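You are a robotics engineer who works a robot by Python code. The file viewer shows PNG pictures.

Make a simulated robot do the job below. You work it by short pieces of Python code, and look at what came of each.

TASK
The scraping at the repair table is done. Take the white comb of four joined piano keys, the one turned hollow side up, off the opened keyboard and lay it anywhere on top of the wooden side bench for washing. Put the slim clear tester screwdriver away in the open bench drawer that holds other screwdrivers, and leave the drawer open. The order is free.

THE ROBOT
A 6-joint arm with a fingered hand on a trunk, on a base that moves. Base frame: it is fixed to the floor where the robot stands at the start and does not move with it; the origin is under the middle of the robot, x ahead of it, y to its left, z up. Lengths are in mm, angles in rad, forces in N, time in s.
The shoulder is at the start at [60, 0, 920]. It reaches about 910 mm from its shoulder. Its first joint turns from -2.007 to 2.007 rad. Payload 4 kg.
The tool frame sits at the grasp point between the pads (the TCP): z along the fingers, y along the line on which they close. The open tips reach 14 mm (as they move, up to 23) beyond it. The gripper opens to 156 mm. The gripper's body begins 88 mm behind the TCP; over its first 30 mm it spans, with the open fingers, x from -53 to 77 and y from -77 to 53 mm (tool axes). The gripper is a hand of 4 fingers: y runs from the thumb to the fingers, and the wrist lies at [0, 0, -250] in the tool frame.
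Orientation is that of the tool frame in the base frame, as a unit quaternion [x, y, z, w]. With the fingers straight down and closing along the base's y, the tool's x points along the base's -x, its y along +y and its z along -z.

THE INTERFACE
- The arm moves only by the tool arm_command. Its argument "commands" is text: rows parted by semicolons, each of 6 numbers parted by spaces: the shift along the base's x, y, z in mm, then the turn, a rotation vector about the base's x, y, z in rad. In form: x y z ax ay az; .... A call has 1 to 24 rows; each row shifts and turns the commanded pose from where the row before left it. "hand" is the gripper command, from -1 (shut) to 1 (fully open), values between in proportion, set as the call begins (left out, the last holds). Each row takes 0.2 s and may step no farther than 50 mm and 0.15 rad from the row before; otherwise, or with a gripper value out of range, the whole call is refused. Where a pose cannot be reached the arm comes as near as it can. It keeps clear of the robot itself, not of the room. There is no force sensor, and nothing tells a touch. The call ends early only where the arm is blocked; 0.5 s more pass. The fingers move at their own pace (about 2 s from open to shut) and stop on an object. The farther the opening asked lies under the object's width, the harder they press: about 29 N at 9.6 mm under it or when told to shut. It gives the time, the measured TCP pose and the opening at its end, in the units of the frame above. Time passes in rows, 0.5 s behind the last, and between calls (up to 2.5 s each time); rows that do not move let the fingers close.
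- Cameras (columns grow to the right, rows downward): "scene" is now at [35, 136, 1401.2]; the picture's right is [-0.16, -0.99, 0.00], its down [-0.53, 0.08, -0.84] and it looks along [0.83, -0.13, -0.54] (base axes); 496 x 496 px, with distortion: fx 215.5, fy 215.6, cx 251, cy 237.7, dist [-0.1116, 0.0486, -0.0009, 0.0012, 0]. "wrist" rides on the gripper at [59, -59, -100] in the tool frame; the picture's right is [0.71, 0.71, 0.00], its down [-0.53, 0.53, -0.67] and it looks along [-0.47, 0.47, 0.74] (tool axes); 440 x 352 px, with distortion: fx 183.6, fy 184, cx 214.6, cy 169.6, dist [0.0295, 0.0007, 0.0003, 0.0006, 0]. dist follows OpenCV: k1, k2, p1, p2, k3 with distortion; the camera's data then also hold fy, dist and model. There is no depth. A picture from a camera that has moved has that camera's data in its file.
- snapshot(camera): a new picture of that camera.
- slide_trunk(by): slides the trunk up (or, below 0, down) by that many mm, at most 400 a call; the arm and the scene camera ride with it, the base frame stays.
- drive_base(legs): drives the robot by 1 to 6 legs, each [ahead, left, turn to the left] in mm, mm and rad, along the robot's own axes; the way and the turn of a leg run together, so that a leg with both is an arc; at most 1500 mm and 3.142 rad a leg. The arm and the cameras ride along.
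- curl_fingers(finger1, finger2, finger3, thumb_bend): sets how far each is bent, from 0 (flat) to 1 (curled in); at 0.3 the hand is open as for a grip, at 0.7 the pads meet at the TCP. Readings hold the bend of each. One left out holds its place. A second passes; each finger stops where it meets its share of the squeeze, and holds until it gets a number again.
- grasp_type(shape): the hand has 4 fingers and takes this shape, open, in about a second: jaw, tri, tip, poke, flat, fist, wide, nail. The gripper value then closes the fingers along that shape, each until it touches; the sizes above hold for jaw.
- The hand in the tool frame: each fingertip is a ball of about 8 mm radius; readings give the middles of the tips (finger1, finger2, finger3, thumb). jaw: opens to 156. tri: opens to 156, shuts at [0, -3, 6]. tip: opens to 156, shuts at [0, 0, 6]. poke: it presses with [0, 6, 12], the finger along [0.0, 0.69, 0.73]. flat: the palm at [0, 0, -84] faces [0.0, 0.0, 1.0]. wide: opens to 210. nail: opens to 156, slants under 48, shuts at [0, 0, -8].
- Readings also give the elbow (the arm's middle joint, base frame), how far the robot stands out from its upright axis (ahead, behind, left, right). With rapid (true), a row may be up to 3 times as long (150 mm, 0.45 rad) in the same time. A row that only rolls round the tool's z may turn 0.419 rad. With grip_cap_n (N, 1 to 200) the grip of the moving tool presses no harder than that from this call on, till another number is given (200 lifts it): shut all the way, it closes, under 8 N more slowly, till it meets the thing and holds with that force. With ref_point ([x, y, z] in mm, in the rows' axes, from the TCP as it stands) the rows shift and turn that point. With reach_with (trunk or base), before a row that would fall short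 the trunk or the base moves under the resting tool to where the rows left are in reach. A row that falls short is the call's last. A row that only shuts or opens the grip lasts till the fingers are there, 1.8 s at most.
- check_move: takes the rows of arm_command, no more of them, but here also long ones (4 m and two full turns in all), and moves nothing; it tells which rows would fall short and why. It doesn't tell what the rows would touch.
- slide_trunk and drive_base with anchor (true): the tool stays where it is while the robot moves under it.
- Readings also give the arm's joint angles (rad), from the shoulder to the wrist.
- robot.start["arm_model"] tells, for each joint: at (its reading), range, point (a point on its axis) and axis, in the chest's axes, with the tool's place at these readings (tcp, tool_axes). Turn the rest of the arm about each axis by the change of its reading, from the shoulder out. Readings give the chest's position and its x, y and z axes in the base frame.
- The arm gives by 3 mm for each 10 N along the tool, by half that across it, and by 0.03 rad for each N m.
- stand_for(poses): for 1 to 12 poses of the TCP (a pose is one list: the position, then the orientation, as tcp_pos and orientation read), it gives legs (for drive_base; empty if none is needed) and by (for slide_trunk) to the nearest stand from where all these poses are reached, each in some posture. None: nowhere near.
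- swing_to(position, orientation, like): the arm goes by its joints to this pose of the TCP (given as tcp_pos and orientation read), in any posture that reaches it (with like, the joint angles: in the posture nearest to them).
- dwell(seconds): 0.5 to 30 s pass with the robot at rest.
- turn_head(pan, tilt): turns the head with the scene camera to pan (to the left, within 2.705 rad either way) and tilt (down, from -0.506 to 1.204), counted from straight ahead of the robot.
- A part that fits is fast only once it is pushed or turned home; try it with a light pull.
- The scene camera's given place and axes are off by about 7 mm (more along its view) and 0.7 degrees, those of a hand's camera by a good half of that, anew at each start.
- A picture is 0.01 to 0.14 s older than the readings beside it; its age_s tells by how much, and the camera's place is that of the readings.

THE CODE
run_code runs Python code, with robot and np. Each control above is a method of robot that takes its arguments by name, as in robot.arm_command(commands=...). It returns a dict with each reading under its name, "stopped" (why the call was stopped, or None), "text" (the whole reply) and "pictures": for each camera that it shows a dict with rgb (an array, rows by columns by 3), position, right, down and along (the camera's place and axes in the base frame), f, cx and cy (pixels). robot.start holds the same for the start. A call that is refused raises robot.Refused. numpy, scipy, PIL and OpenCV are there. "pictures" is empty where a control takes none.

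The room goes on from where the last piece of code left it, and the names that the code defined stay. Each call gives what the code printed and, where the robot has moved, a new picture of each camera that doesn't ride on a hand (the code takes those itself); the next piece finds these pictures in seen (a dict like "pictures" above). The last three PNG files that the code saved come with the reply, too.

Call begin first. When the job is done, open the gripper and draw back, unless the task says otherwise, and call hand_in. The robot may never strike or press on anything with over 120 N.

Request:
begin()

```text
The code runs in /workdir/runs/start0.
t: 0.0
tcp_pos: [366.9, -147.7, 977.3]
orientation: [0.001, 1.0, 0.0, 0.0]
gripper_width: 155.9
shape: jaw
bend: [0.3, 0.3, 0.3, 0.3]
fingertips: [[85.6, 0.0, 6.8], [0.3, 86.7, 6.4], [-85.5, 0.4, 6.3], [0.0, -85.3, 5.8]]
joint angles: [0.449, -0.152, 0.0, 1.841, 0.0, 1.452, -2.019]
elbow: [50.3, 6.4, 1232.0]
trunk travel left (down, up): [-475.0, 515.0]
robot x, y, heading: [-2.1, -0.6, -0.0]
stands out: [462.0, 319.0, 371.0, 372.0]
chest position: [1.1, -0.8, 920.6]
chest axes: [[1.0, 0.0, 0.0], [0.0, 1.0, 0.0], [0.0, 0.0, 1.0]]
head pan, tilt: [-0.157, 0.569]
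at 0 s; pictures: scene
```

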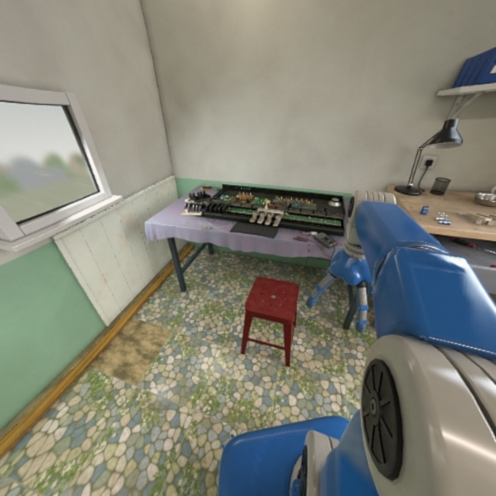

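```python
from PIL import Image
import cv2, json
print({k:v for k,v in robot.start.items() if k not in('pictures',)})
def save(p,name,scale=2):
    im=Image.fromarray(p['rgb']); im=im.resize((im.width*scale,im.height*scale),Image.LANCZOS); im.save(name)
p=robot.start['pictures']['scene']
print({k:v for k,v in p.items() if k!='rgb'})
save(p,'s0.png')
r=robot.snapshot(camera='wrist')
print(r['text'])
save(r['pictures']['wrist'],'w0.png')
```

```text
{'stopped': None, 'text': 't: 0.0\ntcp_pos: [366.9, -147.7, 977.3]\norientation: [0.001, 1.0, 0.0, 0.0]\ngripper_width: 155.9\nshape: jaw\nbend: [0.3, 0.3, 0.3, 0.3]\nfingertips: [[85.6, 0.0, 6.8], [0.3, 86.7, 6.4], [-85.5, 0.4, 6.3], [0.0, -85.3, 5.8]]\njoint angles: [0.449, -0.152, 0.0, 1.841, 0.0, 1.452, -2.019]\nelbow: [50.3, 6.4, 1232.0]\ntrunk travel left (down, up): [-475.0, 515.0]\nrobot x, y, heading: [-2.1, -0.6, -0.0]\nstands out: [462.0, 319.0, 371.0, 372.0]\nchest position: [1.1, -0.8, 920.6]\nchest axes: [[1.0, 0.0, 0.0], [0.0, 1.0, 0.0], [0.0, 0.0, 1.0]]\nhead pan, tilt: [-0.157, 0.569]', 't': 0.0, 'tcp_pos': [366.9, -147.7, 977.3], 'orientation': [0.001, 1.0, 0.0, 0.0], 'gripper_width': 155.9, 'shape': 'jaw', 'bend': [0.3, 0.3, 0.3, 0.3], 'fingertips': [[85.6, 0.0, 6.8], [0.3, 86.7, 6.4], [-85.5, 0.4, 6.3], [0.0, -85.3, 5.8]], 'joint angles': [0.449, -0.152, 0.0, 1.841, 0.0, 1.452, -2.019], 'elbow': [50.3, 6.4, 1232.0], 'trunk travel left (down, up)': [-475.0, 515.0], 'robot x, y, heading': [-2.1, -0.6, -0.0], 'stands out': [462.0, 319.0, 371.0, 372.0], 'chest position': [1.1, -0.8, 920.6], 'chest axes': [[1.0, 0.0, 0.0], [0.0, 1.0, 0.0], [0.0, 0.0, 1.0]], 'head pan, tilt': [-0.157, 0.569], 'arm_model': {'at': [0.44855, -0.15202, 0.0, 1.8408, -0.00017, 1.45299, -2.01935], 'range': [[-1.95477, 1.95477], [-0.31416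, 2.70526], [0.0, 0.0], [0.03491, 2.56563], [-2.86234, 2.86234], [-2.00713, 2.00713], [-3.00197, 3.00197]], 'point': [[60.0, 0.0, -100.0], [60.0, 0.0, 0.0], [47.3, 6.1, 92.0], [50.2, 4.7, 312.2], [154.3, -45.4, 335.2], [367.1, -147.8, 307.2], [367.1, -147.8, 237.2]], 'axis': [[0.0, 0.0, -1.0], [0.4336, 0.9011, 0.0], [0.0, 0.0, 0.0], [0.4336, 0.9011, 0.0], [0.8948, -0.4306, -0.1177], [0.4336, 0.9011, -0.0001], [-0.0002, -0.0001, -1.0]], 'slides': [False, False, False, False, False, False, False], 'tcp': [367.1, -147.8, 56.9], 'tool_axes': [[-1.0, 0.0, 0.0002], [0.0, 1.0, -0.0001], [-0.0002, -0.0001, -1.0]]}}
{'position': array([  35. ,  136. , 1401.2]), 'right': array([-0.1557, -0.9878,  0.    ]), 'down': array([-0.5325,  0.0839, -0.8423]), 'along': array([ 0.832 , -0.1312, -0.539 ]), 'f': 215.5, 'cx': 251.0, 'cy': 237.7, 'fy': 215.6, 'dist': array([-0.1116,  0.0486, -0.0009,  0.0012,  0.    ]), 'model': 'radial', 'age_s': 0.052}
taken
at 0 s; pictures: s0.png, w0.png
```

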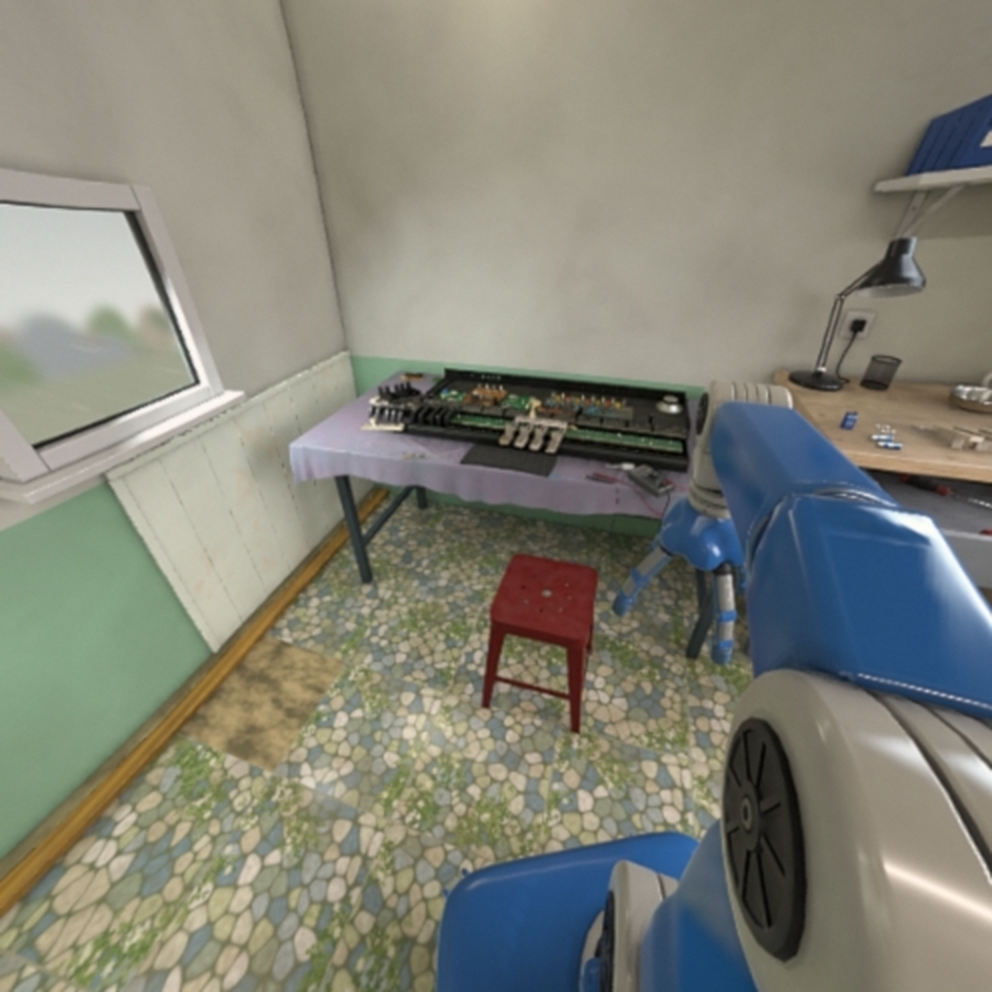

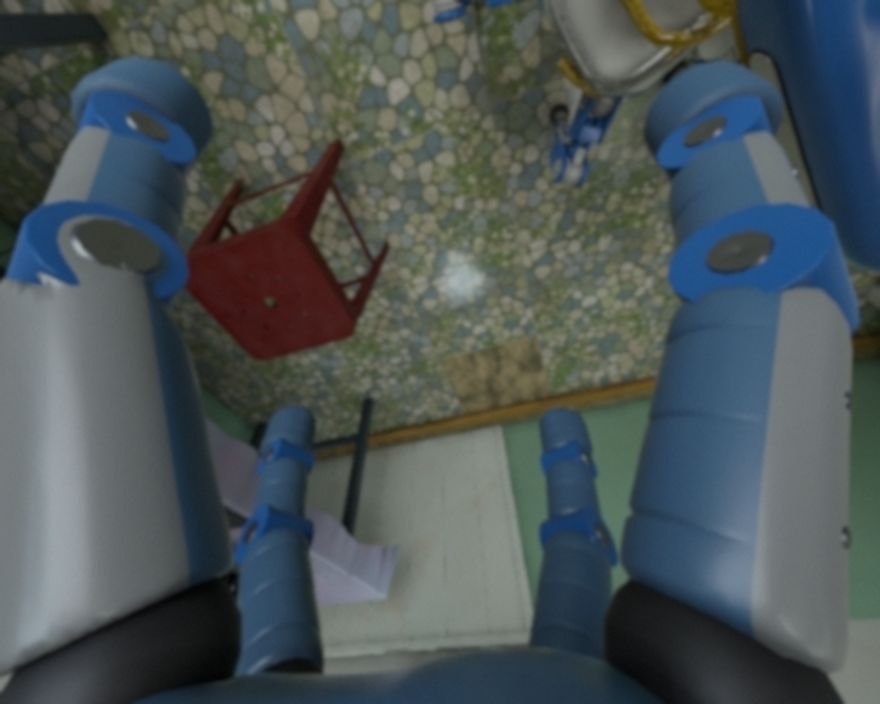

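```python
def ray(p,u,v):
    K=np.array([[p['f'],0,p['cx']],[0,p.get('fy',p['f']),p['cy']],[0,0,1]])
    d=np.array(p.get('dist',[0]*5),float)
    x=cv2.undistortPointsIter(np.array([[[u,v]]],float),K,d,None,None,(cv2.TERM_CRITERIA_COUNT|cv2.TERM_CRITERIA_EPS,100,1e-9))[0,0]
    r=np.array(p['right'])*x[0]+np.array(p['down'])*x[1]+np.array(p['along'])
    return np.array(p['position'],float), r/np.linalg.norm(r)
def onz(p,u,v,z):
    o,r=ray(p,u,v); return o+r*(z-o[2])/r[2]
def proj(p,P):
    P=np.atleast_2d(np.array(P,float))-np.array(p['position'])
    c=np.stack([P@p['right'],P@p['down'],P@p['along']],1)
    K=np.array([[p['f'],0,p['cx']],[0,p.get('fy',p['f']),p['cy']],[0,0,1]])
    return cv2.projectPoints(c,np.zeros(3),np.zeros(3),K,np.array(p['dist'],float))[0][:,0]
def tri(obs):
    A=np.zeros((3,3));b=np.zeros(3);rs=[]
    for p,u,v in obs:
        o,r=ray(p,u,v);M=np.eye(3)-np.outer(r,r);A+=M;b+=M@o;rs.append((o,M))
    X=np.linalg.solve(A,b)
    return X,[round(float(np.linalg.norm(M@(X-o))),1) for o,M in rs]
def crop(p,name,u0,v0,u1,v1,s=6,grid=True):
    from PIL import ImageDraw
    im=Image.fromarray(p['rgb']).crop((u0,v0,u1,v1)).resize(((u1-u0)*s,(v1-v0)*s),Image.BICUBIC)
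    if grid:
        d=ImageDraw.Draw(im); st=10 if (u1-u0)<=160 else 20
        for u in range((u0//st+1)*st,u1,st):
            x=(u-u0+.5)*s; d.line([(x,0),(x,8)],fill=(255,255,0)); d.text((x+2,8),str(u),fill=(255,255,0))
        for v in range((v0//st+1)*st,v1,st):
            y=(v-v0+.5)*s; d.line([(0,y),(8,y)],fill=(255,255,0)); d.text((10,y-5),str(v),fill=(255,255,0))
    im.save(name)
def snap(c='scene'):
    return robot.snapshot(camera=c)['pictures'][c]
def st(r):
    print({k:r[k] for k in ('t','stopped','tcp_pos','orientation','gripper_width','joint angles','robot x, y, heading','chest position','elbow') if k in r})
P={}
P['a0']=robot.start['pictures']['scene']
r=robot.slide_trunk(by=300); st(r)
r=robot.turn_head(pan=-0.9,tilt=0.6); P['a1']=snap(); save(P['a1'],'a1.png')
r=robot.turn_head(pan=-1.9,tilt=0.6); P['a2']=snap(); save(P['a2'],'a2.png')
r=robot.turn_head(pan=-0.157,tilt=0.6); P['a3']=snap(); save(P['a3'],'a3.png')
print(r['text'])
```

```text
{'t': 4.2, 'stopped': None, 'tcp_pos': [365.6, -147.7, 1276.4], 'orientation': [0.001, 1.0, 0.0, 0.0], 'gripper_width': 155.9, 'joint angles': [0.45, -0.152, 0.0, 1.834, 0.0, 1.459, -2.021], 'robot x, y, heading': [-2.1, -0.6, -0.0], 'chest position': [0.4, -0.0, 1216.9], 'elbow': [52.0, 5.1, 1528.9]}
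t: 9.5
tcp_pos: [365.6, -147.8, 1276.9]
orientation: [0.001, 1.0, 0.0, 0.0]
gripper_width: 155.9
shape: jaw
bend: [0.3, 0.3, 0.3, 0.3]
fingertips: [[85.6, 0.0, 6.8], [0.3, 86.7, 6.4], [-85.5, 0.4, 6.3], [0.0, -85.3, 5.8]]
joint angles: [0.45, -0.152, 0.0, 1.833, 0.0, 1.461, -2.021]
elbow: [52.0, 5.1, 1528.9]
trunk travel left (down, up): [-775.0, 215.0]
robot x, y, heading: [-2.1, -0.6, -0.0]
stands out: [462.0, 319.0, 371.0, 372.0]
chest position: [0.3, -0.1, 1216.9]
chest axes: [[1.0, 0.0, 0.0], [0.0, 1.0, 0.0], [0.0, 0.0, 1.0]]
head pan, tilt: [-0.155, 0.6]
at 10 s; pictures: scene, a1.png, a2.png, a3.png
```

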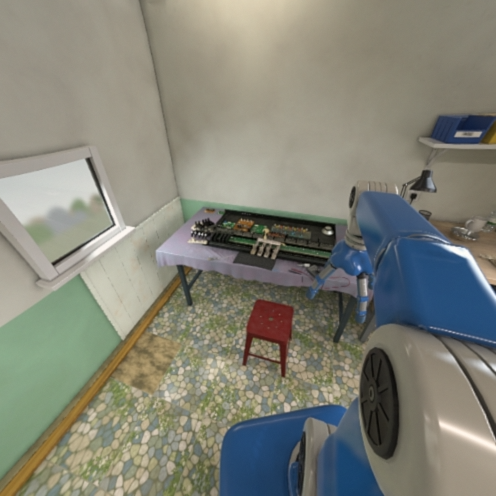

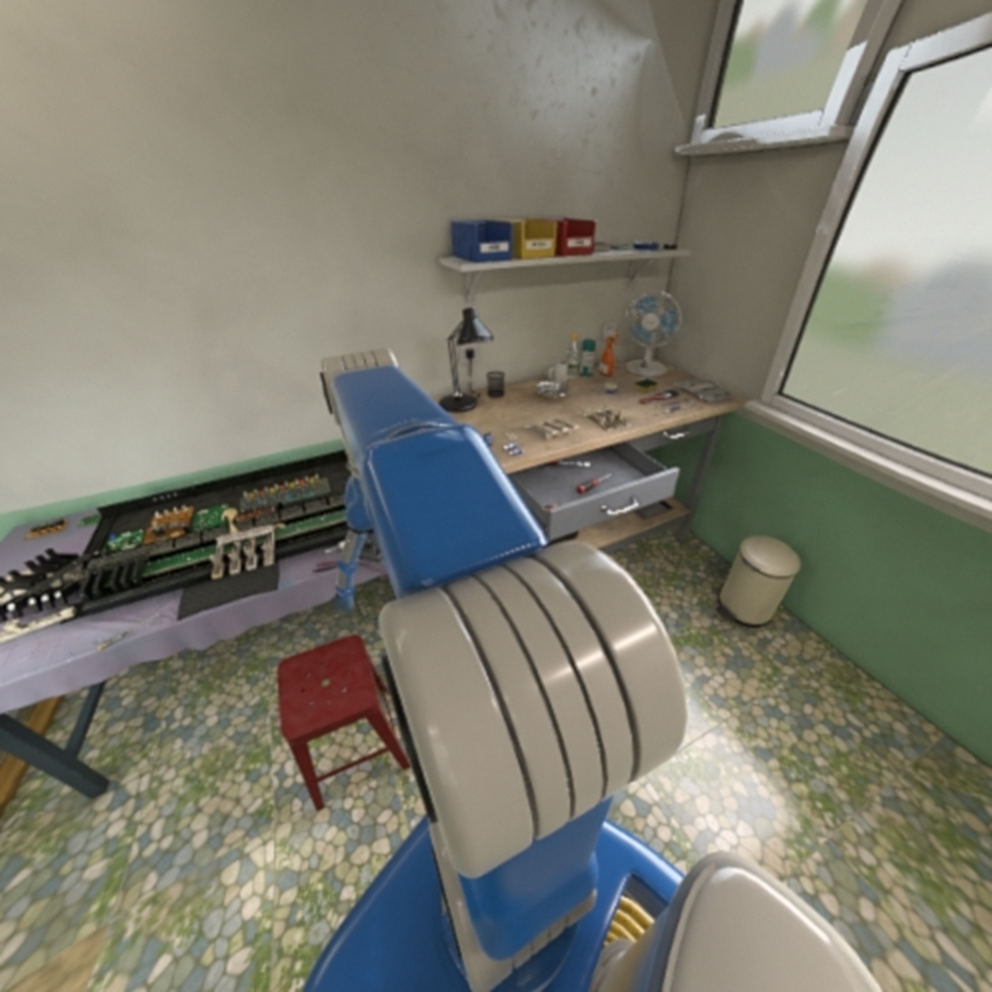

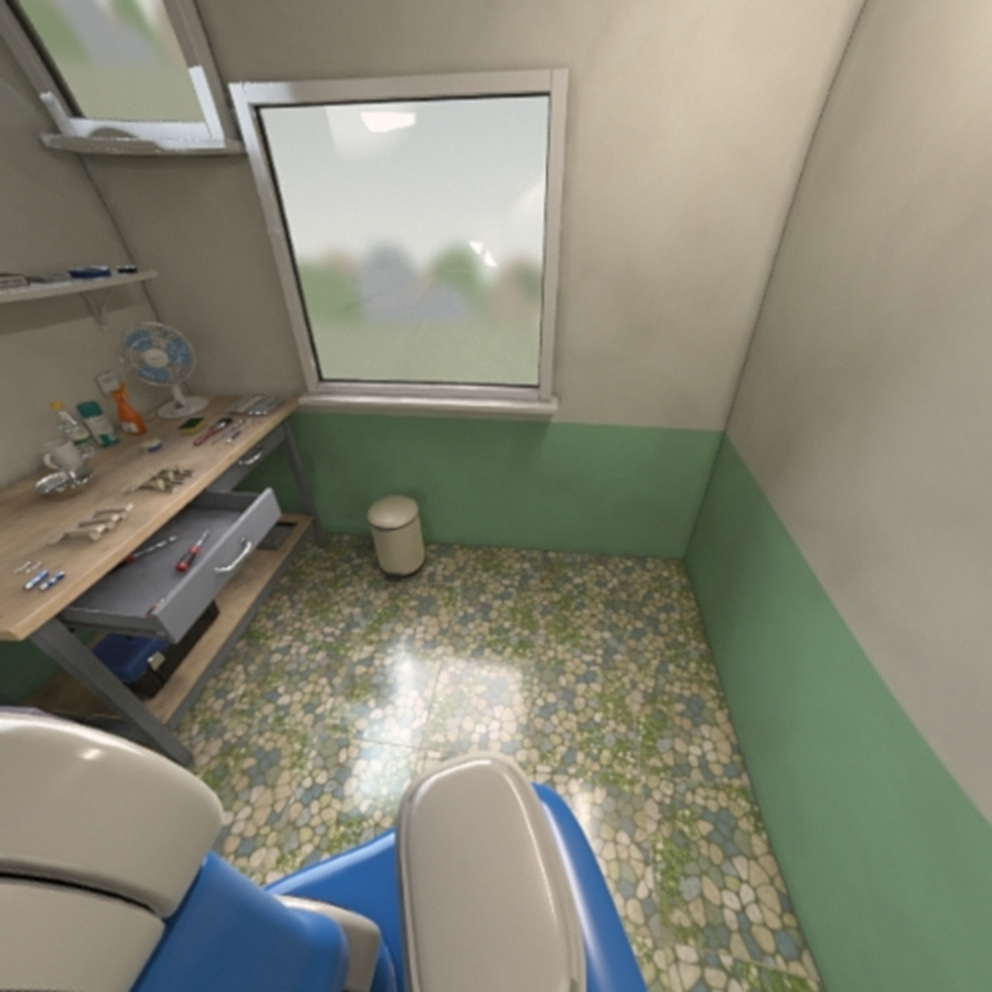

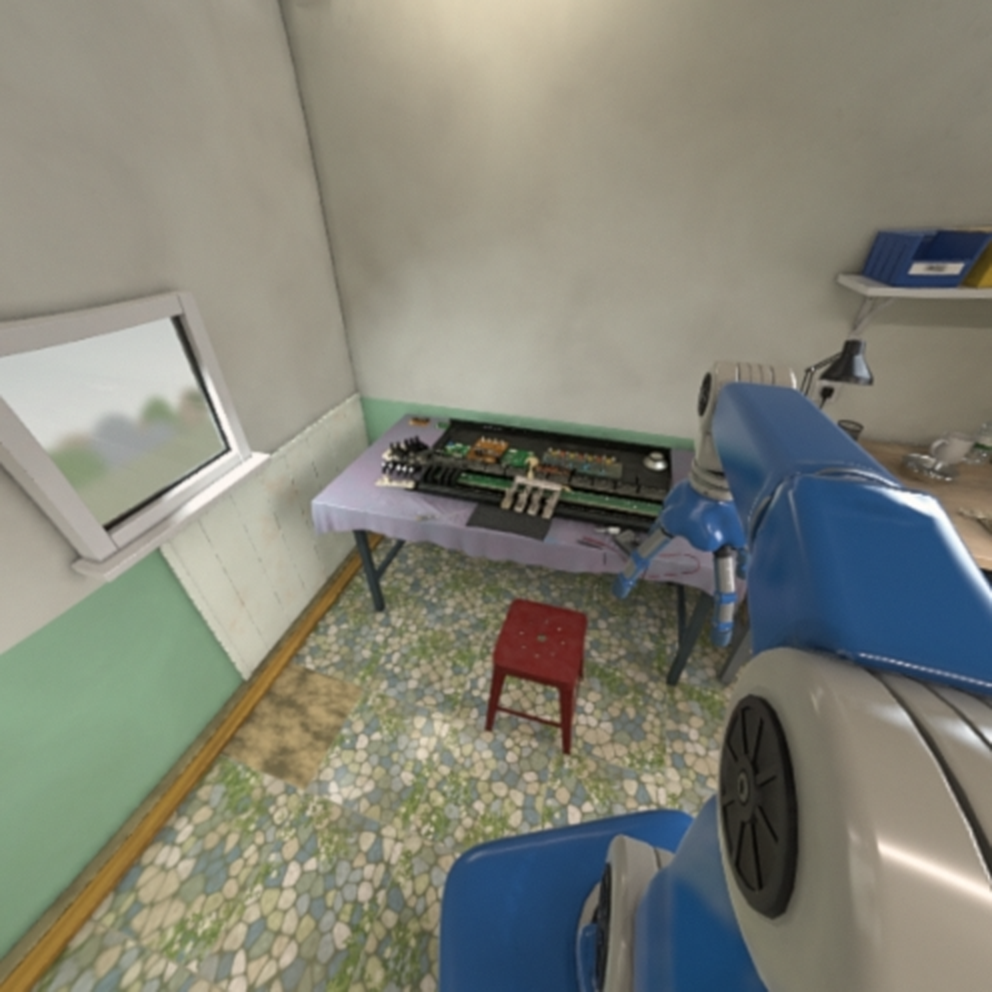

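```python
a0=P['a0'];a3=P['a3'];a1=P['a1'];a2=P['a2']
f=lambda x:np.round(x).tolist()
print('stool feet',f(onz(a0,486/2,706/2,0)),f(onz(a0,576/2,730/2,0)), f(onz(a3,489/2,729/2,0)),f(onz(a3,567/2,750/2,0)))
for a,b in [((514,555),(513,600)),((598,568),(586,614)),((491,612),(493,660)),((589,635),(581,680))]:
    print('stool top',tri([(a0,a[0]/2,a[1]/2),(a3,b[0]/2,b[1]/2)]))
print('table feet',f(onz(a0,367/2,581/2,0)),f(onz(a0,692/2,657/2,0)),f(onz(a0,422/2,506/2,0)))
print('table corner',tri([(a0,290/2,445/2),(a3,312/2,502/2)]))
print('mat',tri([(a0,461/2,462/2),(a3,467/2,524/2)]),tri([(a0,548/2,476/2),(a3,544/2,541/2)]))
print('bench foot',f(onz(a2,188/2,766/2,0)),f(onz(a2,322/2,545/2,0)))
print('bin',f(onz(a2,402/2,580/2,0)))
print('wall',f(onz(a2,686/2,560/2,0)),f(onz(a2,820/2,985/2,0)), f(onz(a0,216/2,690/2,0)), f(onz(a0,20/2,900/2,0)))
crop(a0,'c0.png',170,170,360,280,5)
crop(a3,'c1.png',170,190,380,310,5)
```

```text
stool feet [794.0, 71.0, 0.0] [668.0, -203.0, 0.0] [793.0, 68.0, 0.0] [671.0, -205.0, 0.0]
stool top (array([1042.47426747,  -62.13974329,  440.36339432]), [0.2, 0.2])
stool top (array([ 924.84516612, -300.74528376,  458.94705579]), [0.9, 0.9])
stool top (array([771.01066798,  48.8399022 , 506.14043005]), [0.1, 0.1])
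stool top (array([ 694.15377693, -204.5967233 ,  454.53028794]), [6.8, 6.8])
table feet [1435.0, 520.0, 0.0] [850.0, -707.0, 0.0] [1960.0, 274.0, 0.0]
table corner (array([1347.70781963,  636.84313868,  739.95218593]), [0.3, 0.3])
mat (array([1130.15746262,   84.11101645,  750.73323641]), [1.5, 1.5]) (array([1000.02833086, -146.66558556,  760.90902881]), [2.3, 2.3])
bench foot [791.0, -886.0, 0.0] [311.0, -1949.0, 0.0]
bin [-93.0, -1542.0, 0.0]
wall [-1587.0, -1172.0, 0.0] [-912.0, 184.0, 0.0] [973.0, 1006.0, 0.0] [522.0, 1223.0, 0.0]
at 10 s; pictures: c0.png, c1.png
```

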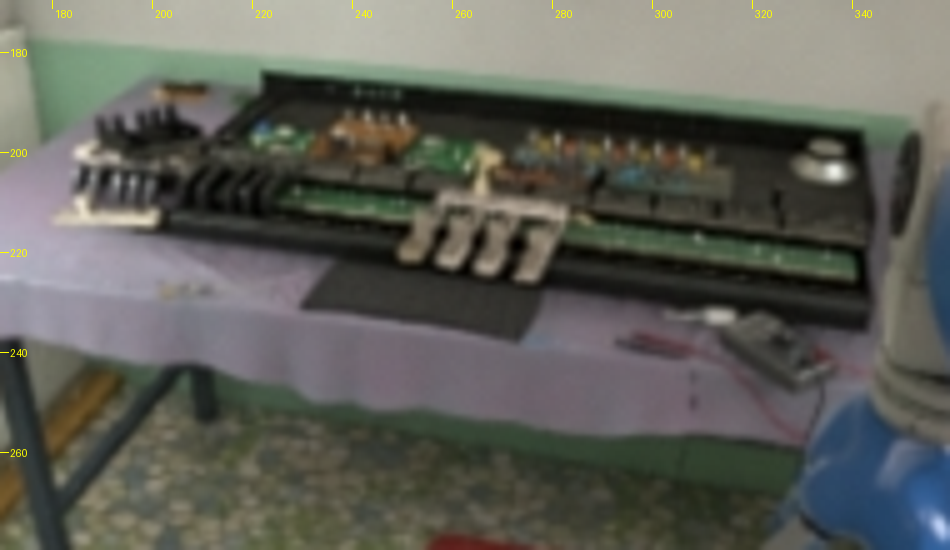

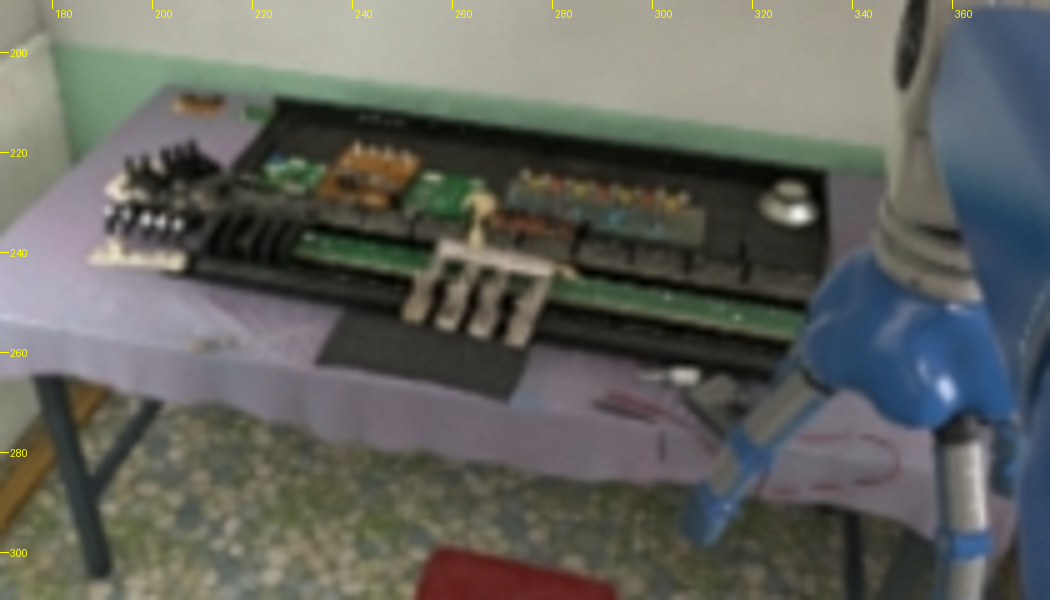

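```python
r=robot.turn_head(pan=0.5,tilt=1.2); P['b1']=snap(); save(P['b1'],'a1.png')
r=robot.turn_head(pan=1.7,tilt=1.0); P['b2']=snap(); save(P['b2'],'a2.png')
r=robot.turn_head(pan=-2.6,tilt=1.2); P['b3']=snap(); save(P['b3'],'a3.png')
for k in ('b1','b2','b3'): print(P[k]['position'])
r=robot.turn_head(pan=0,tilt=0.7)
```

```text
[  -8.3  179.3 1647.8]
[ -69.4  224.3 1661. ]
[-110.4  120.7 1647.7]
at 19 s; pictures: scene, a1.png, a2.png, a3.png
```

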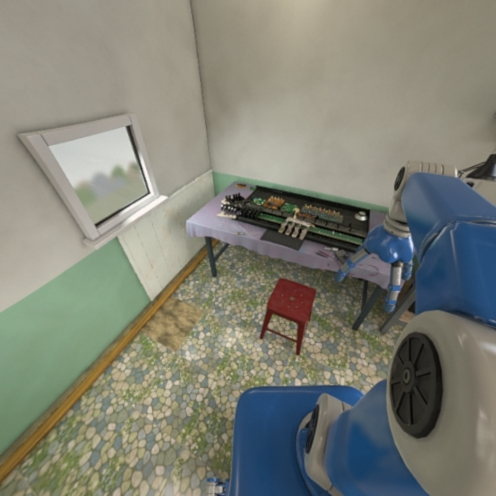

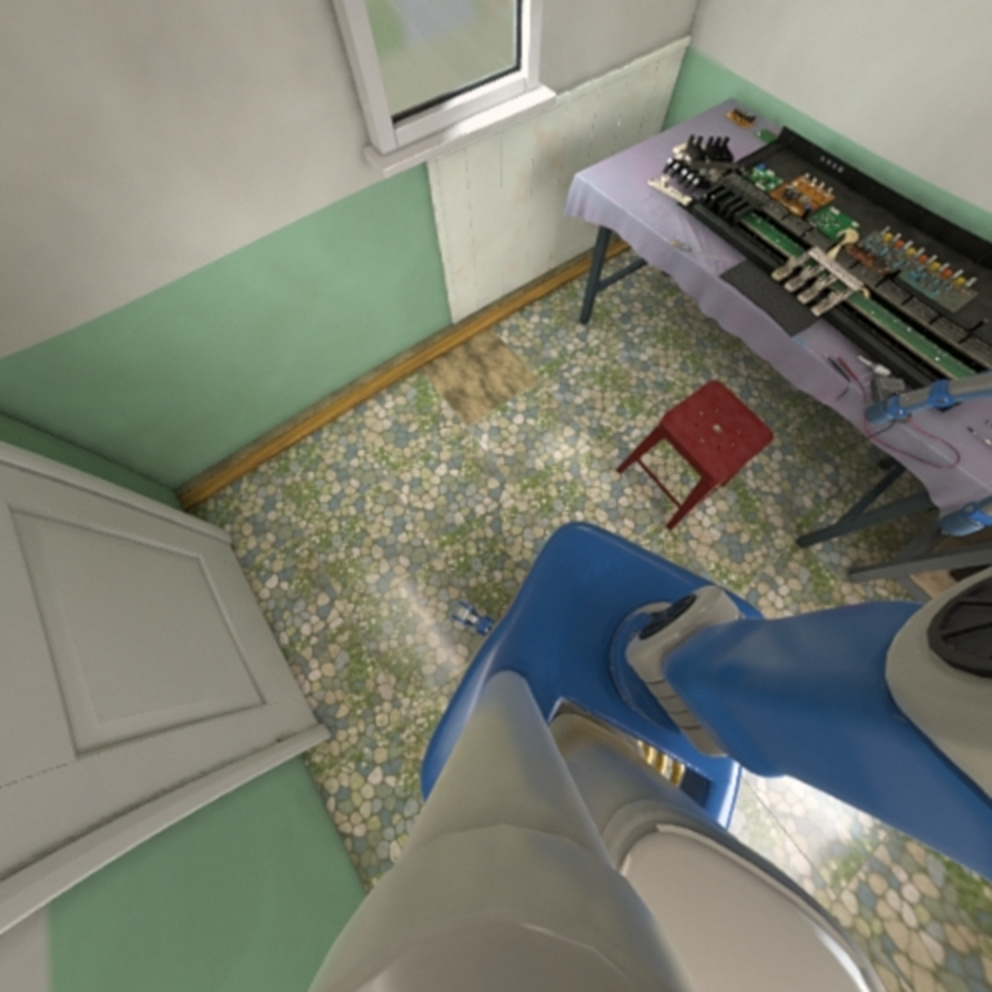

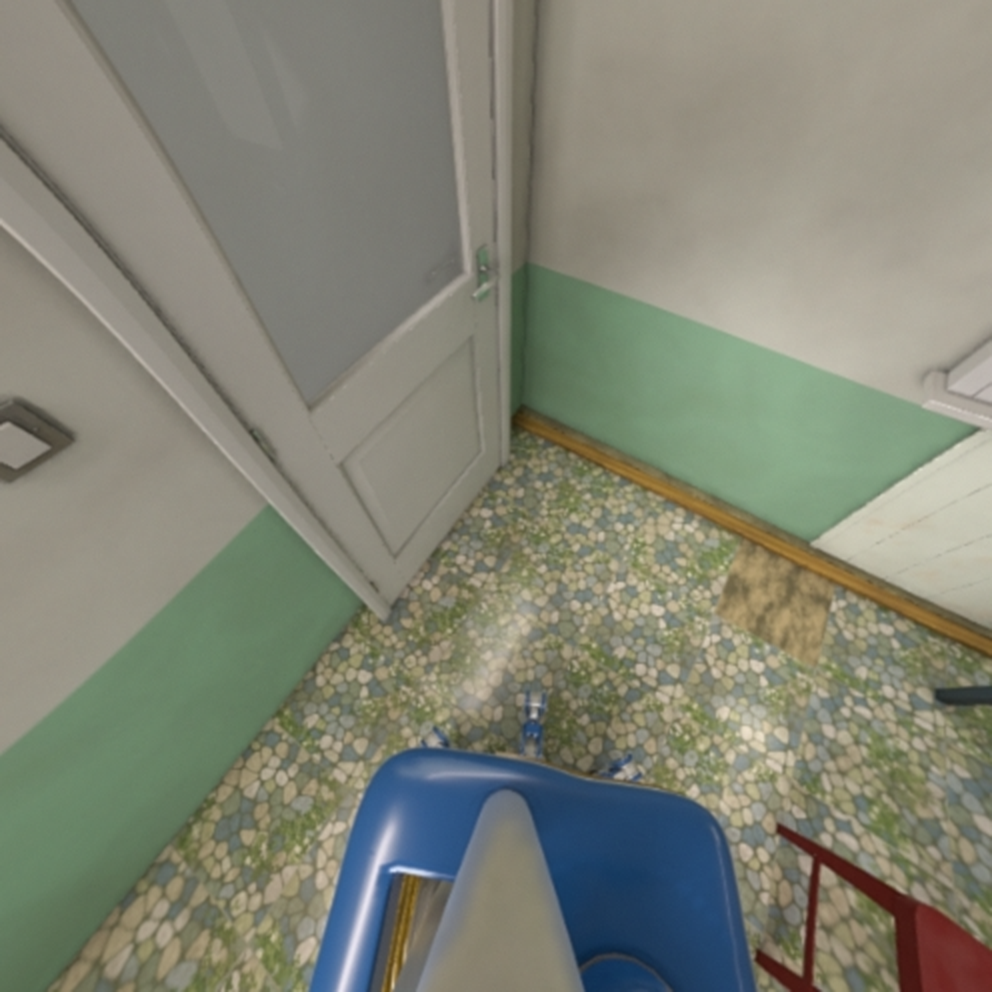

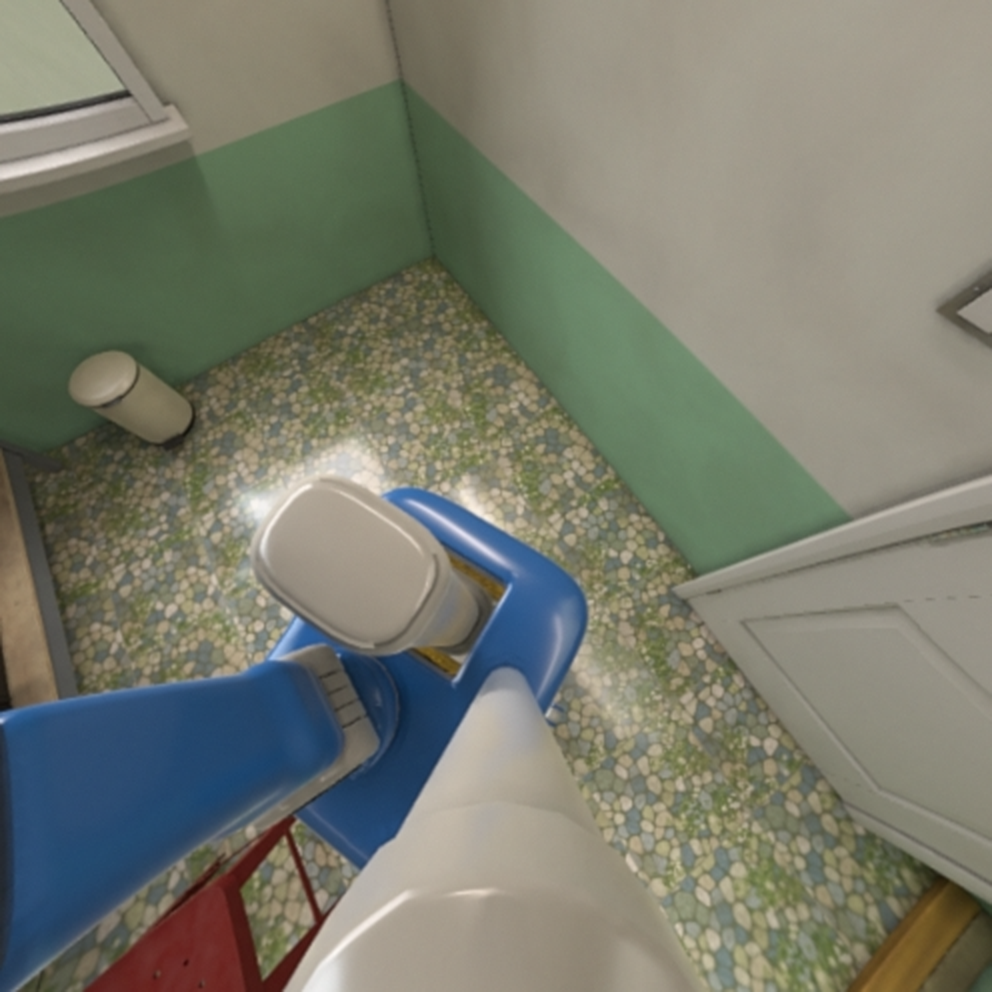

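```python
from scipy.spatial.transform import Rotation as R
S={}
def upd(r):
    S.update({k:v for k,v in r.items() if k not in('pictures',)}); return r
def state():
    return upd(robot.dwell(seconds=0.5))
def rows_to(pos,rot=None,step=40,astep=0.12,p0=None,r0=None):
    p0=np.array(S['tcp_pos']) if p0 is None else p0
    r0=R.from_quat(S['orientation']) if r0 is None else r0
    d=np.array(pos,float)-p0
    rv=(rot*r0.inv()).as_rotvec() if rot is not None else np.zeros(3)
    n=max(1,int(np.ceil(np.linalg.norm(d)/step)),int(np.ceil(np.linalg.norm(rv)/astep)))
    return [np.r_[d/n,rv/n]]*n
def fmt(rows): return '; '.join(' '.join('%.4f'%x for x in r) for r in rows)
def run(rows,**kw):
    for i in range(0,len(rows),24):
        r=upd(robot.arm_command(commands=fmt(rows[i:i+24]),**kw))
        if r['stopped']: print('STOPPED',r['stopped']); break
    return r
def move(pos,rot=None,step=40,astep=0.12,**kw):
    return run(rows_to(pos,rot,step,astep),**kw)
def check(pos,rot=None):
    rows=rows_to(pos,rot,step=100,astep=0.3)
    return robot.check_move(commands=fmt(rows))['text']
state()
Rz=lambda a:R.from_rotvec([0,0,a])
DOWN=R.from_quat([0,1,0,0])
r=move([330,-250,1277],Rz(-0.3)*DOWN); st(r)
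r=move([100,-380,1277],Rz(-1.0)*DOWN); print(r['text'])
r=robot.turn_head(pan=-0.3,tilt=0.6)
```

```text
{'t': 21.6, 'stopped': None, 'tcp_pos': [330.7, -252.0, 1277.9], 'orientation': [0.148, 0.989, 0.001, 0.002], 'gripper_width': 155.9, 'joint angles': [0.75, -0.063, 0.0, 1.738, 0.002, 1.461, -2.026], 'robot x, y, heading': [-2.1, -0.6, -0.0], 'chest position': [0.6, -0.3, 1216.9], 'elbow': [73.6, -10.7, 1529.6]}
t: 23.6
tcp_pos: [100.1, -378.4, 1278.0]
orientation: [0.481, 0.877, -0.001, -0.003]
gripper_width: 155.9
shape: jaw
bend: [0.3, 0.3, 0.3, 0.3]
fingertips: [[85.6, 0.0, 6.8], [0.3, 86.7, 6.4], [-85.5, 0.4, 6.3], [0.0, -85.3, 5.8]]
joint angles: [1.464, -0.023, 0.0, 1.7, -0.003, 1.466, -2.03]
elbow: [63.5, -28.7, 1530.4]
joints allow a turn about the tool's z of: [4.887, -0.873]
trunk travel left (down, up): [-775.0, 215.0]
robot x, y, heading: [-2.1, -0.6, -0.0]
stands out: [322.0, 319.0, 371.0, 462.0]
chest position: [-0.1, 0.2, 1216.7]
chest axes: [[1.0, 0.0, -0.0004], [0.0, 1.0, -0.0006], [0.0004, 0.0006, 1.0]]
head pan, tilt: [-0.002, 0.7]
at 25 s; pictures: scene
```

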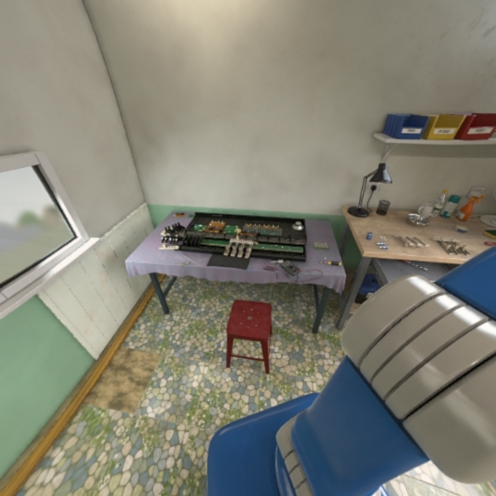

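```python
TH=-0.445
ex=np.array([np.cos(TH),np.sin(TH),0]); ey=np.array([-np.sin(TH),np.cos(TH),0])
def W(X,Y,Z=0): return ex*X+ey*Y+np.array([0,0,Z])
def Rm(p): p=np.array(list(p)+[0]*(3-len(p)),float); return np.round([p@ex,p@ey,p[2]],1)
r=upd(robot.drive_base(legs=[[0,0,TH],[230,450,0]])); st(r); print(Rm(r['robot x, y, heading'][:2]))
r=upd(robot.slide_trunk(by=-250)); st(r)
r=robot.turn_head(pan=-0.1,tilt=0.65); P['c1']=snap(); save(P['c1'],'a1.png')
crop(P['c1'],'c0.png',120,160,280,290,6); crop(P['c1'],'c1.png',260,160,420,290,6)
```

```text
{'t': 33.9, 'stopped': None, 'tcp_pos': [330.6, -76.3, 1276.9], 'orientation': [0.661, 0.75, 0.0, -0.002], 'gripper_width': 155.9, 'joint angles': [1.461, -0.023, 0.0, 1.7, -0.005, 1.466, -2.028], 'robot x, y, heading': [401.2, 305.4, -0.439], 'chest position': [402.0, 308.6, 1216.7], 'elbow': [446.5, 256.3, 1529.6]}
[230.7 448.4   0. ]
{'t': 37.5, 'stopped': None, 'tcp_pos': [331.8, -77.5, 1028.0], 'orientation': [0.661, 0.75, 0.0, -0.003], 'gripper_width': 155.9, 'joint angles': [1.461, -0.023, 0.0, 1.702, -0.005, 1.464, -2.028], 'robot x, y, heading': [401.1, 305.2, -0.439], 'chest position': [402.3, 307.5, 968.0], 'elbow': [444.4, 255.9, 1278.7]}
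at 39 s; pictures: scene, a1.png, c0.png, c1.png
```

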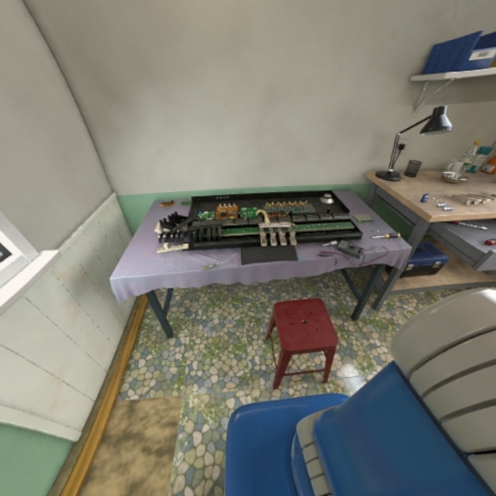

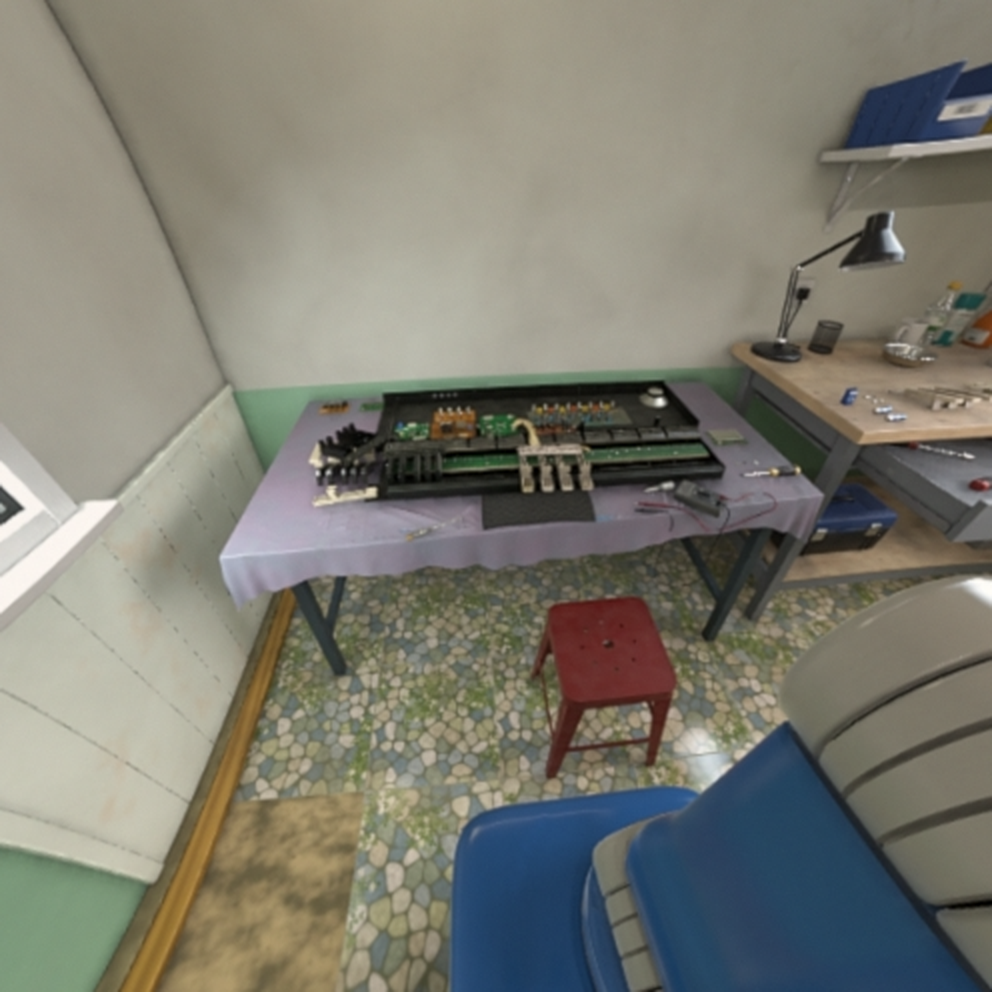

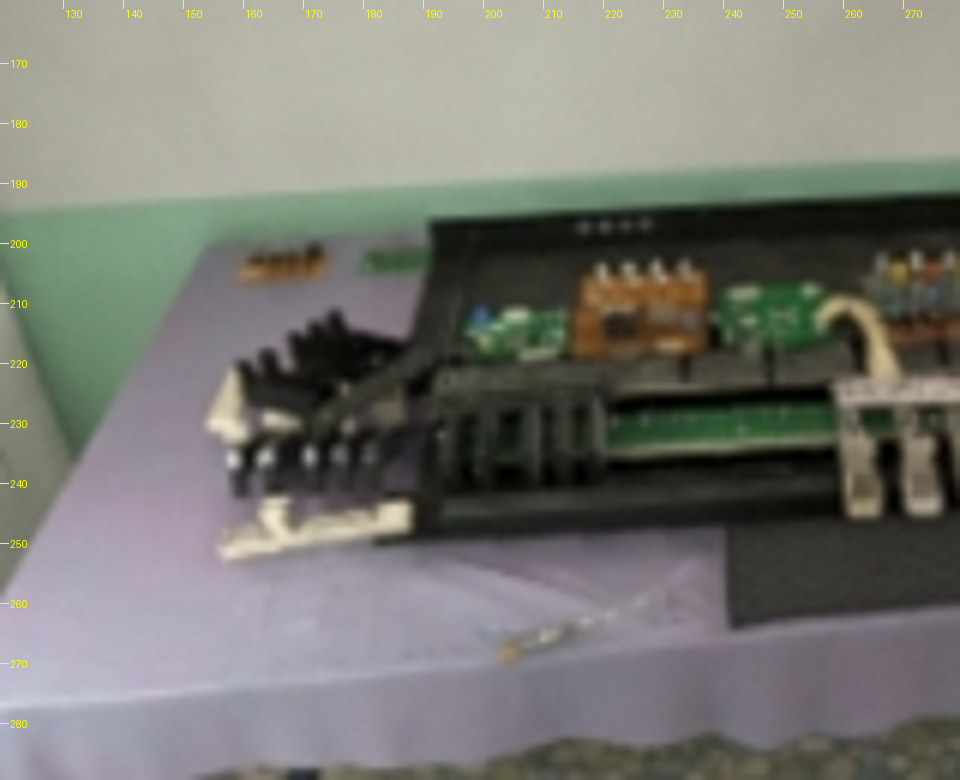

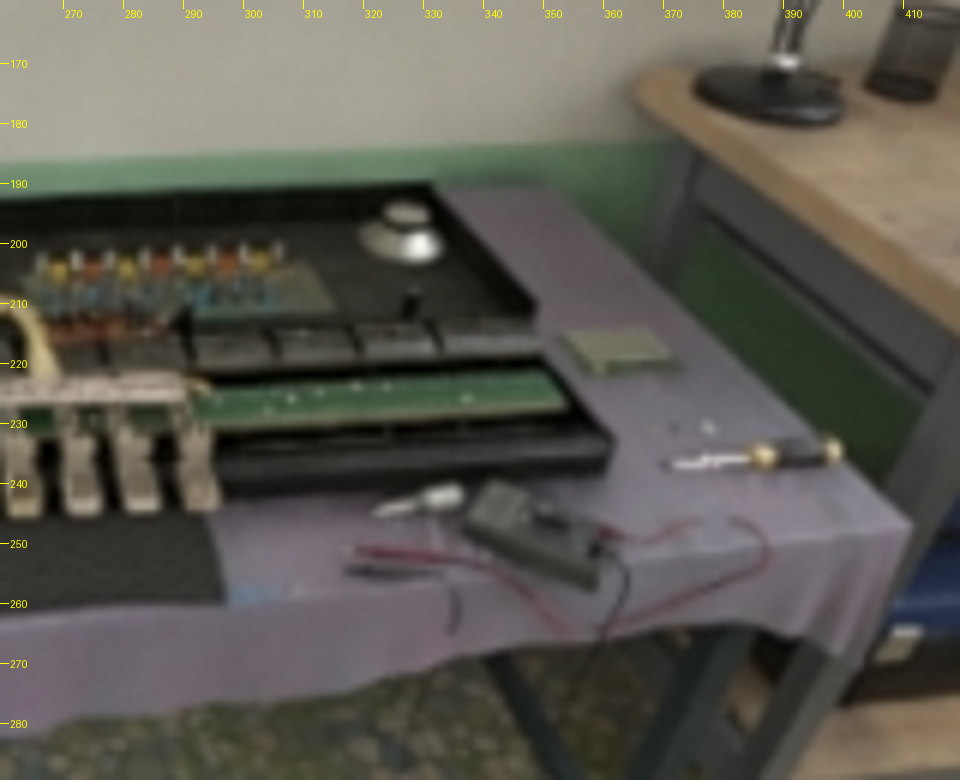

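```python
c1=P['c1']
def T(obs):
    X,e=tri(obs); return Rm(X).tolist(),e
for n,uv in dict(fl=(552,776),fr=(650,764),bl=(535,678),tableleg=(340,672),tablelegR=(709,639),wall1=(160,985),wall2=(290,620),benchleg=(752,618)).items(): print(n,Rm(onz(c1,uv[0]/2,uv[1]/2,0)))
print('table corner',T([(a0,290/2,445/2),(a3,312/2,502/2),(c1,110,277.5)]))
print('mat',T([(a0,461/2,462/2),(a3,467/2,524/2),(c1,241,264)]),T([(a0,548/2,476/2),(a3,544/2,541/2),(c1,297,260)]))
for n,uv in dict(tcap=(203,268.5),ttip=(229,259),edgeL=(150,275),edgeR=(340,256),corner=(411,247)).items(): print(n,Rm(onz(c1,*uv,750)))
print('comb', T([(a0,252,221),(a3,252,253),(c1,263,245)]),T([(a0,275,225),(a3,273,258),(c1,293.5,244)]),T([(a0,257.5,208.5),(a3,257.5,238),(c1,259,223.5)]),T([(a0,283,211.5),(a3,281,242.5),(c1,290,222.5)]))
print('stool top',[Rm(onz(c1,u/2,v/2,450)).tolist() for u,v in [(549,605),(641,597),(567,703),(677,692)]])
print('sill',T([(a0,122,196),(a3,135,228),(c1,60,251)]))
print('deck', [Rm(onz(c1,232,409,z)) for z in (700,750,800)])
```

```text
fl [678.6 405.1   0. ]
fr [677.7 104.4   0. ]
bl [988.7 408.7   0. ]
tableleg [1065.8 1093.1    0. ]
tablelegR [1064.4 -270.1    0. ]
wall1 [ 395.3 1331.4    0. ]
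wall2 [1298.2 1334.8    0. ]
benchleg [1131.1 -487.1    0. ]
table corner ([961.4, 1175.1, 725.6], [1.2, 3.7, 2.5])
mat ([994.3, 568.3, 740.2], [3.0, 2.9, 4.3]) ([987.9, 302.3, 743.2], [3.3, 3.8, 1.5])
tcap [964.8 743.3 750. ]
ttip [1017.5  625.1  750. ]
edgeL [942.9 977.7 750. ]
edgeR [985.5  89.  750. ]
corner [1011.9 -325.7  750. ]
comb ([1064.9, 456.9, 788.8], [2.8, 1.2, 3.9]) ([1047.6, 311.3, 794.9], [2.4, 2.7, 1.8]) ([1216.8, 460.3, 808.6], [3.8, 2.8, 1.5]) ([1212.7, 290.7, 808.9], [4.1, 4.2, 0.7])
stool top [[967.5, 395.6, 450.0], [965.7, 132.3, 450.0], [694.3, 402.3, 450.0], [689.4, 139.4, 450.0]]
sill ([958.1, 1306.2, 903.2], [1.7, 2.7, 3.6])
deck [array([435. , 631.2, 700. ]), array([423.4, 628.6, 750. ]), array([411.7, 626. , 800. ])]
at 39 s; pictures: none, as the robot has not moved
```

```python
def base_pose():
    x,y,h=S['robot x, y, heading']; return Rm([x,y]).tolist()[:2], round(h-TH,3)
def leg_to(X,Y,H=None):
    x,y,h=S['robot x, y, heading']; d=W(X,Y)[:2]-np.array([x,y])
    c,s=np.cos(h),np.sin(h)
    return [float(c*d[0]+s*d[1]),float(-s*d[0]+c*d[1]),0.0]
def goto(X,Y):
    r=upd(robot.drive_base(legs=[leg_to(X,Y)])); print(r['stopped'],base_pose()); return r
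def face(H):
    r=upd(robot.drive_base(legs=[[0,0,float(TH+H-S['robot x, y, heading'][2])]])); print(r['stopped'],base_pose()); return r
upd(robot.slide_trunk(by=80))
goto(230,820); face(-0.52); goto(590,820)
r=robot.turn_head(pan=0.1,tilt=0.85); P['d1']=snap(); save(P['d1'],'a1.png')
print(S['text'])
```

```text
None ([229.3, 818.2], 0.008)
None ([226.5, 826.4], -0.522)
None ([596.5, 814.6], -0.516)
t: 55.6
tcp_pos: [633.6, 182.2, 1107.0]
orientation: [0.833, 0.554, 0.001, -0.002]
gripper_width: 155.9
shape: jaw
bend: [0.3, 0.3, 0.3, 0.3]
fingertips: [[85.6, 0.0, 6.8], [0.3, 86.7, 6.4], [-85.5, 0.4, 6.3], [0.0, -85.3, 5.8]]
joint angles: [1.463, -0.024, 0.0, 1.696, -0.005, 1.47, -2.03]
elbow: [900.5, 410.8, 1355.6]
trunk travel left (down, up): [-601.0, 389.0]
robot x, y, heading: [889.1, 478.5, -0.961]
stands out: [323.0, 327.0, 372.0, 463.0]
chest position: [887.5, 479.6, 1045.2]
chest axes: [[0.5693, -0.8222, 0.0006], [0.8222, 0.5693, 0.0002], [-0.0005, 0.0004, 1.0]]
head pan, tilt: [-0.099, 0.648]
at 57 s; pictures: scene, a1.png
```

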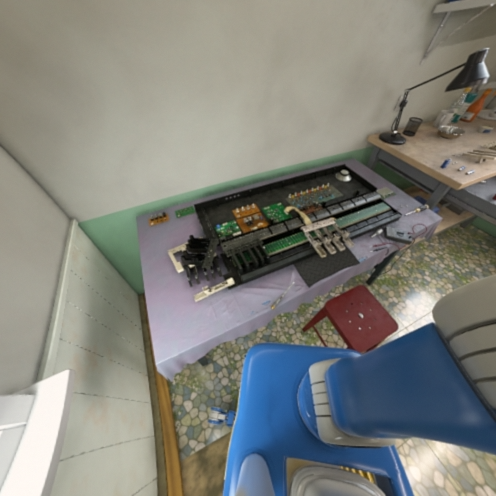

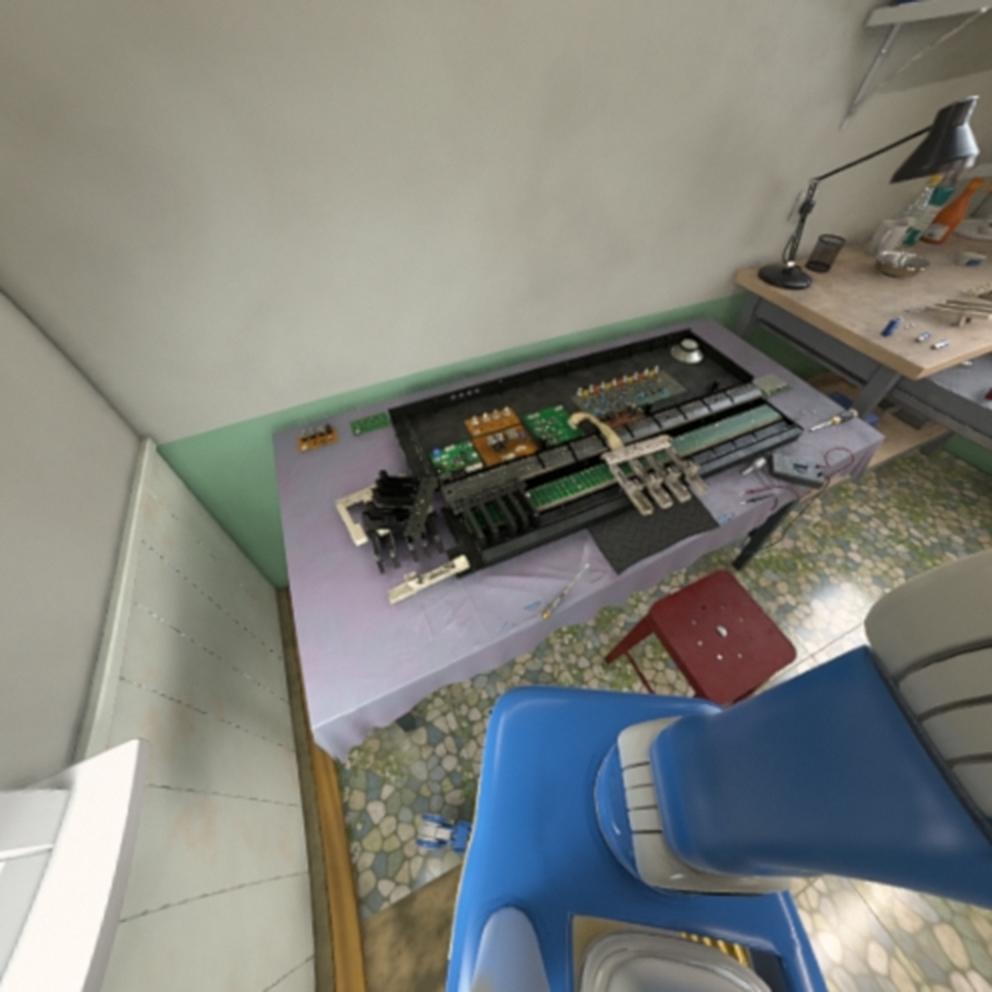

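```python
r=robot.turn_head(pan=-0.15,tilt=0.85); P['d2']=snap(); d2=P['d2']; d1=P['d1']
uv=proj(d2,[W(1135,380,800),W(990,685,740)]); print(uv)
u,v=uv[0].astype(int); crop(d2,'c0.png',u-50,v-45,u+50,v+45,10)
u,v=uv[1].astype(int); crop(d2,'c1.png',u-50,v-45,u+50,v+45,10)
```

```text
[[283.09705789 225.74327569]
 [250.35079748 292.55665895]]
at 58 s; pictures: scene, c0.png, c1.png
```

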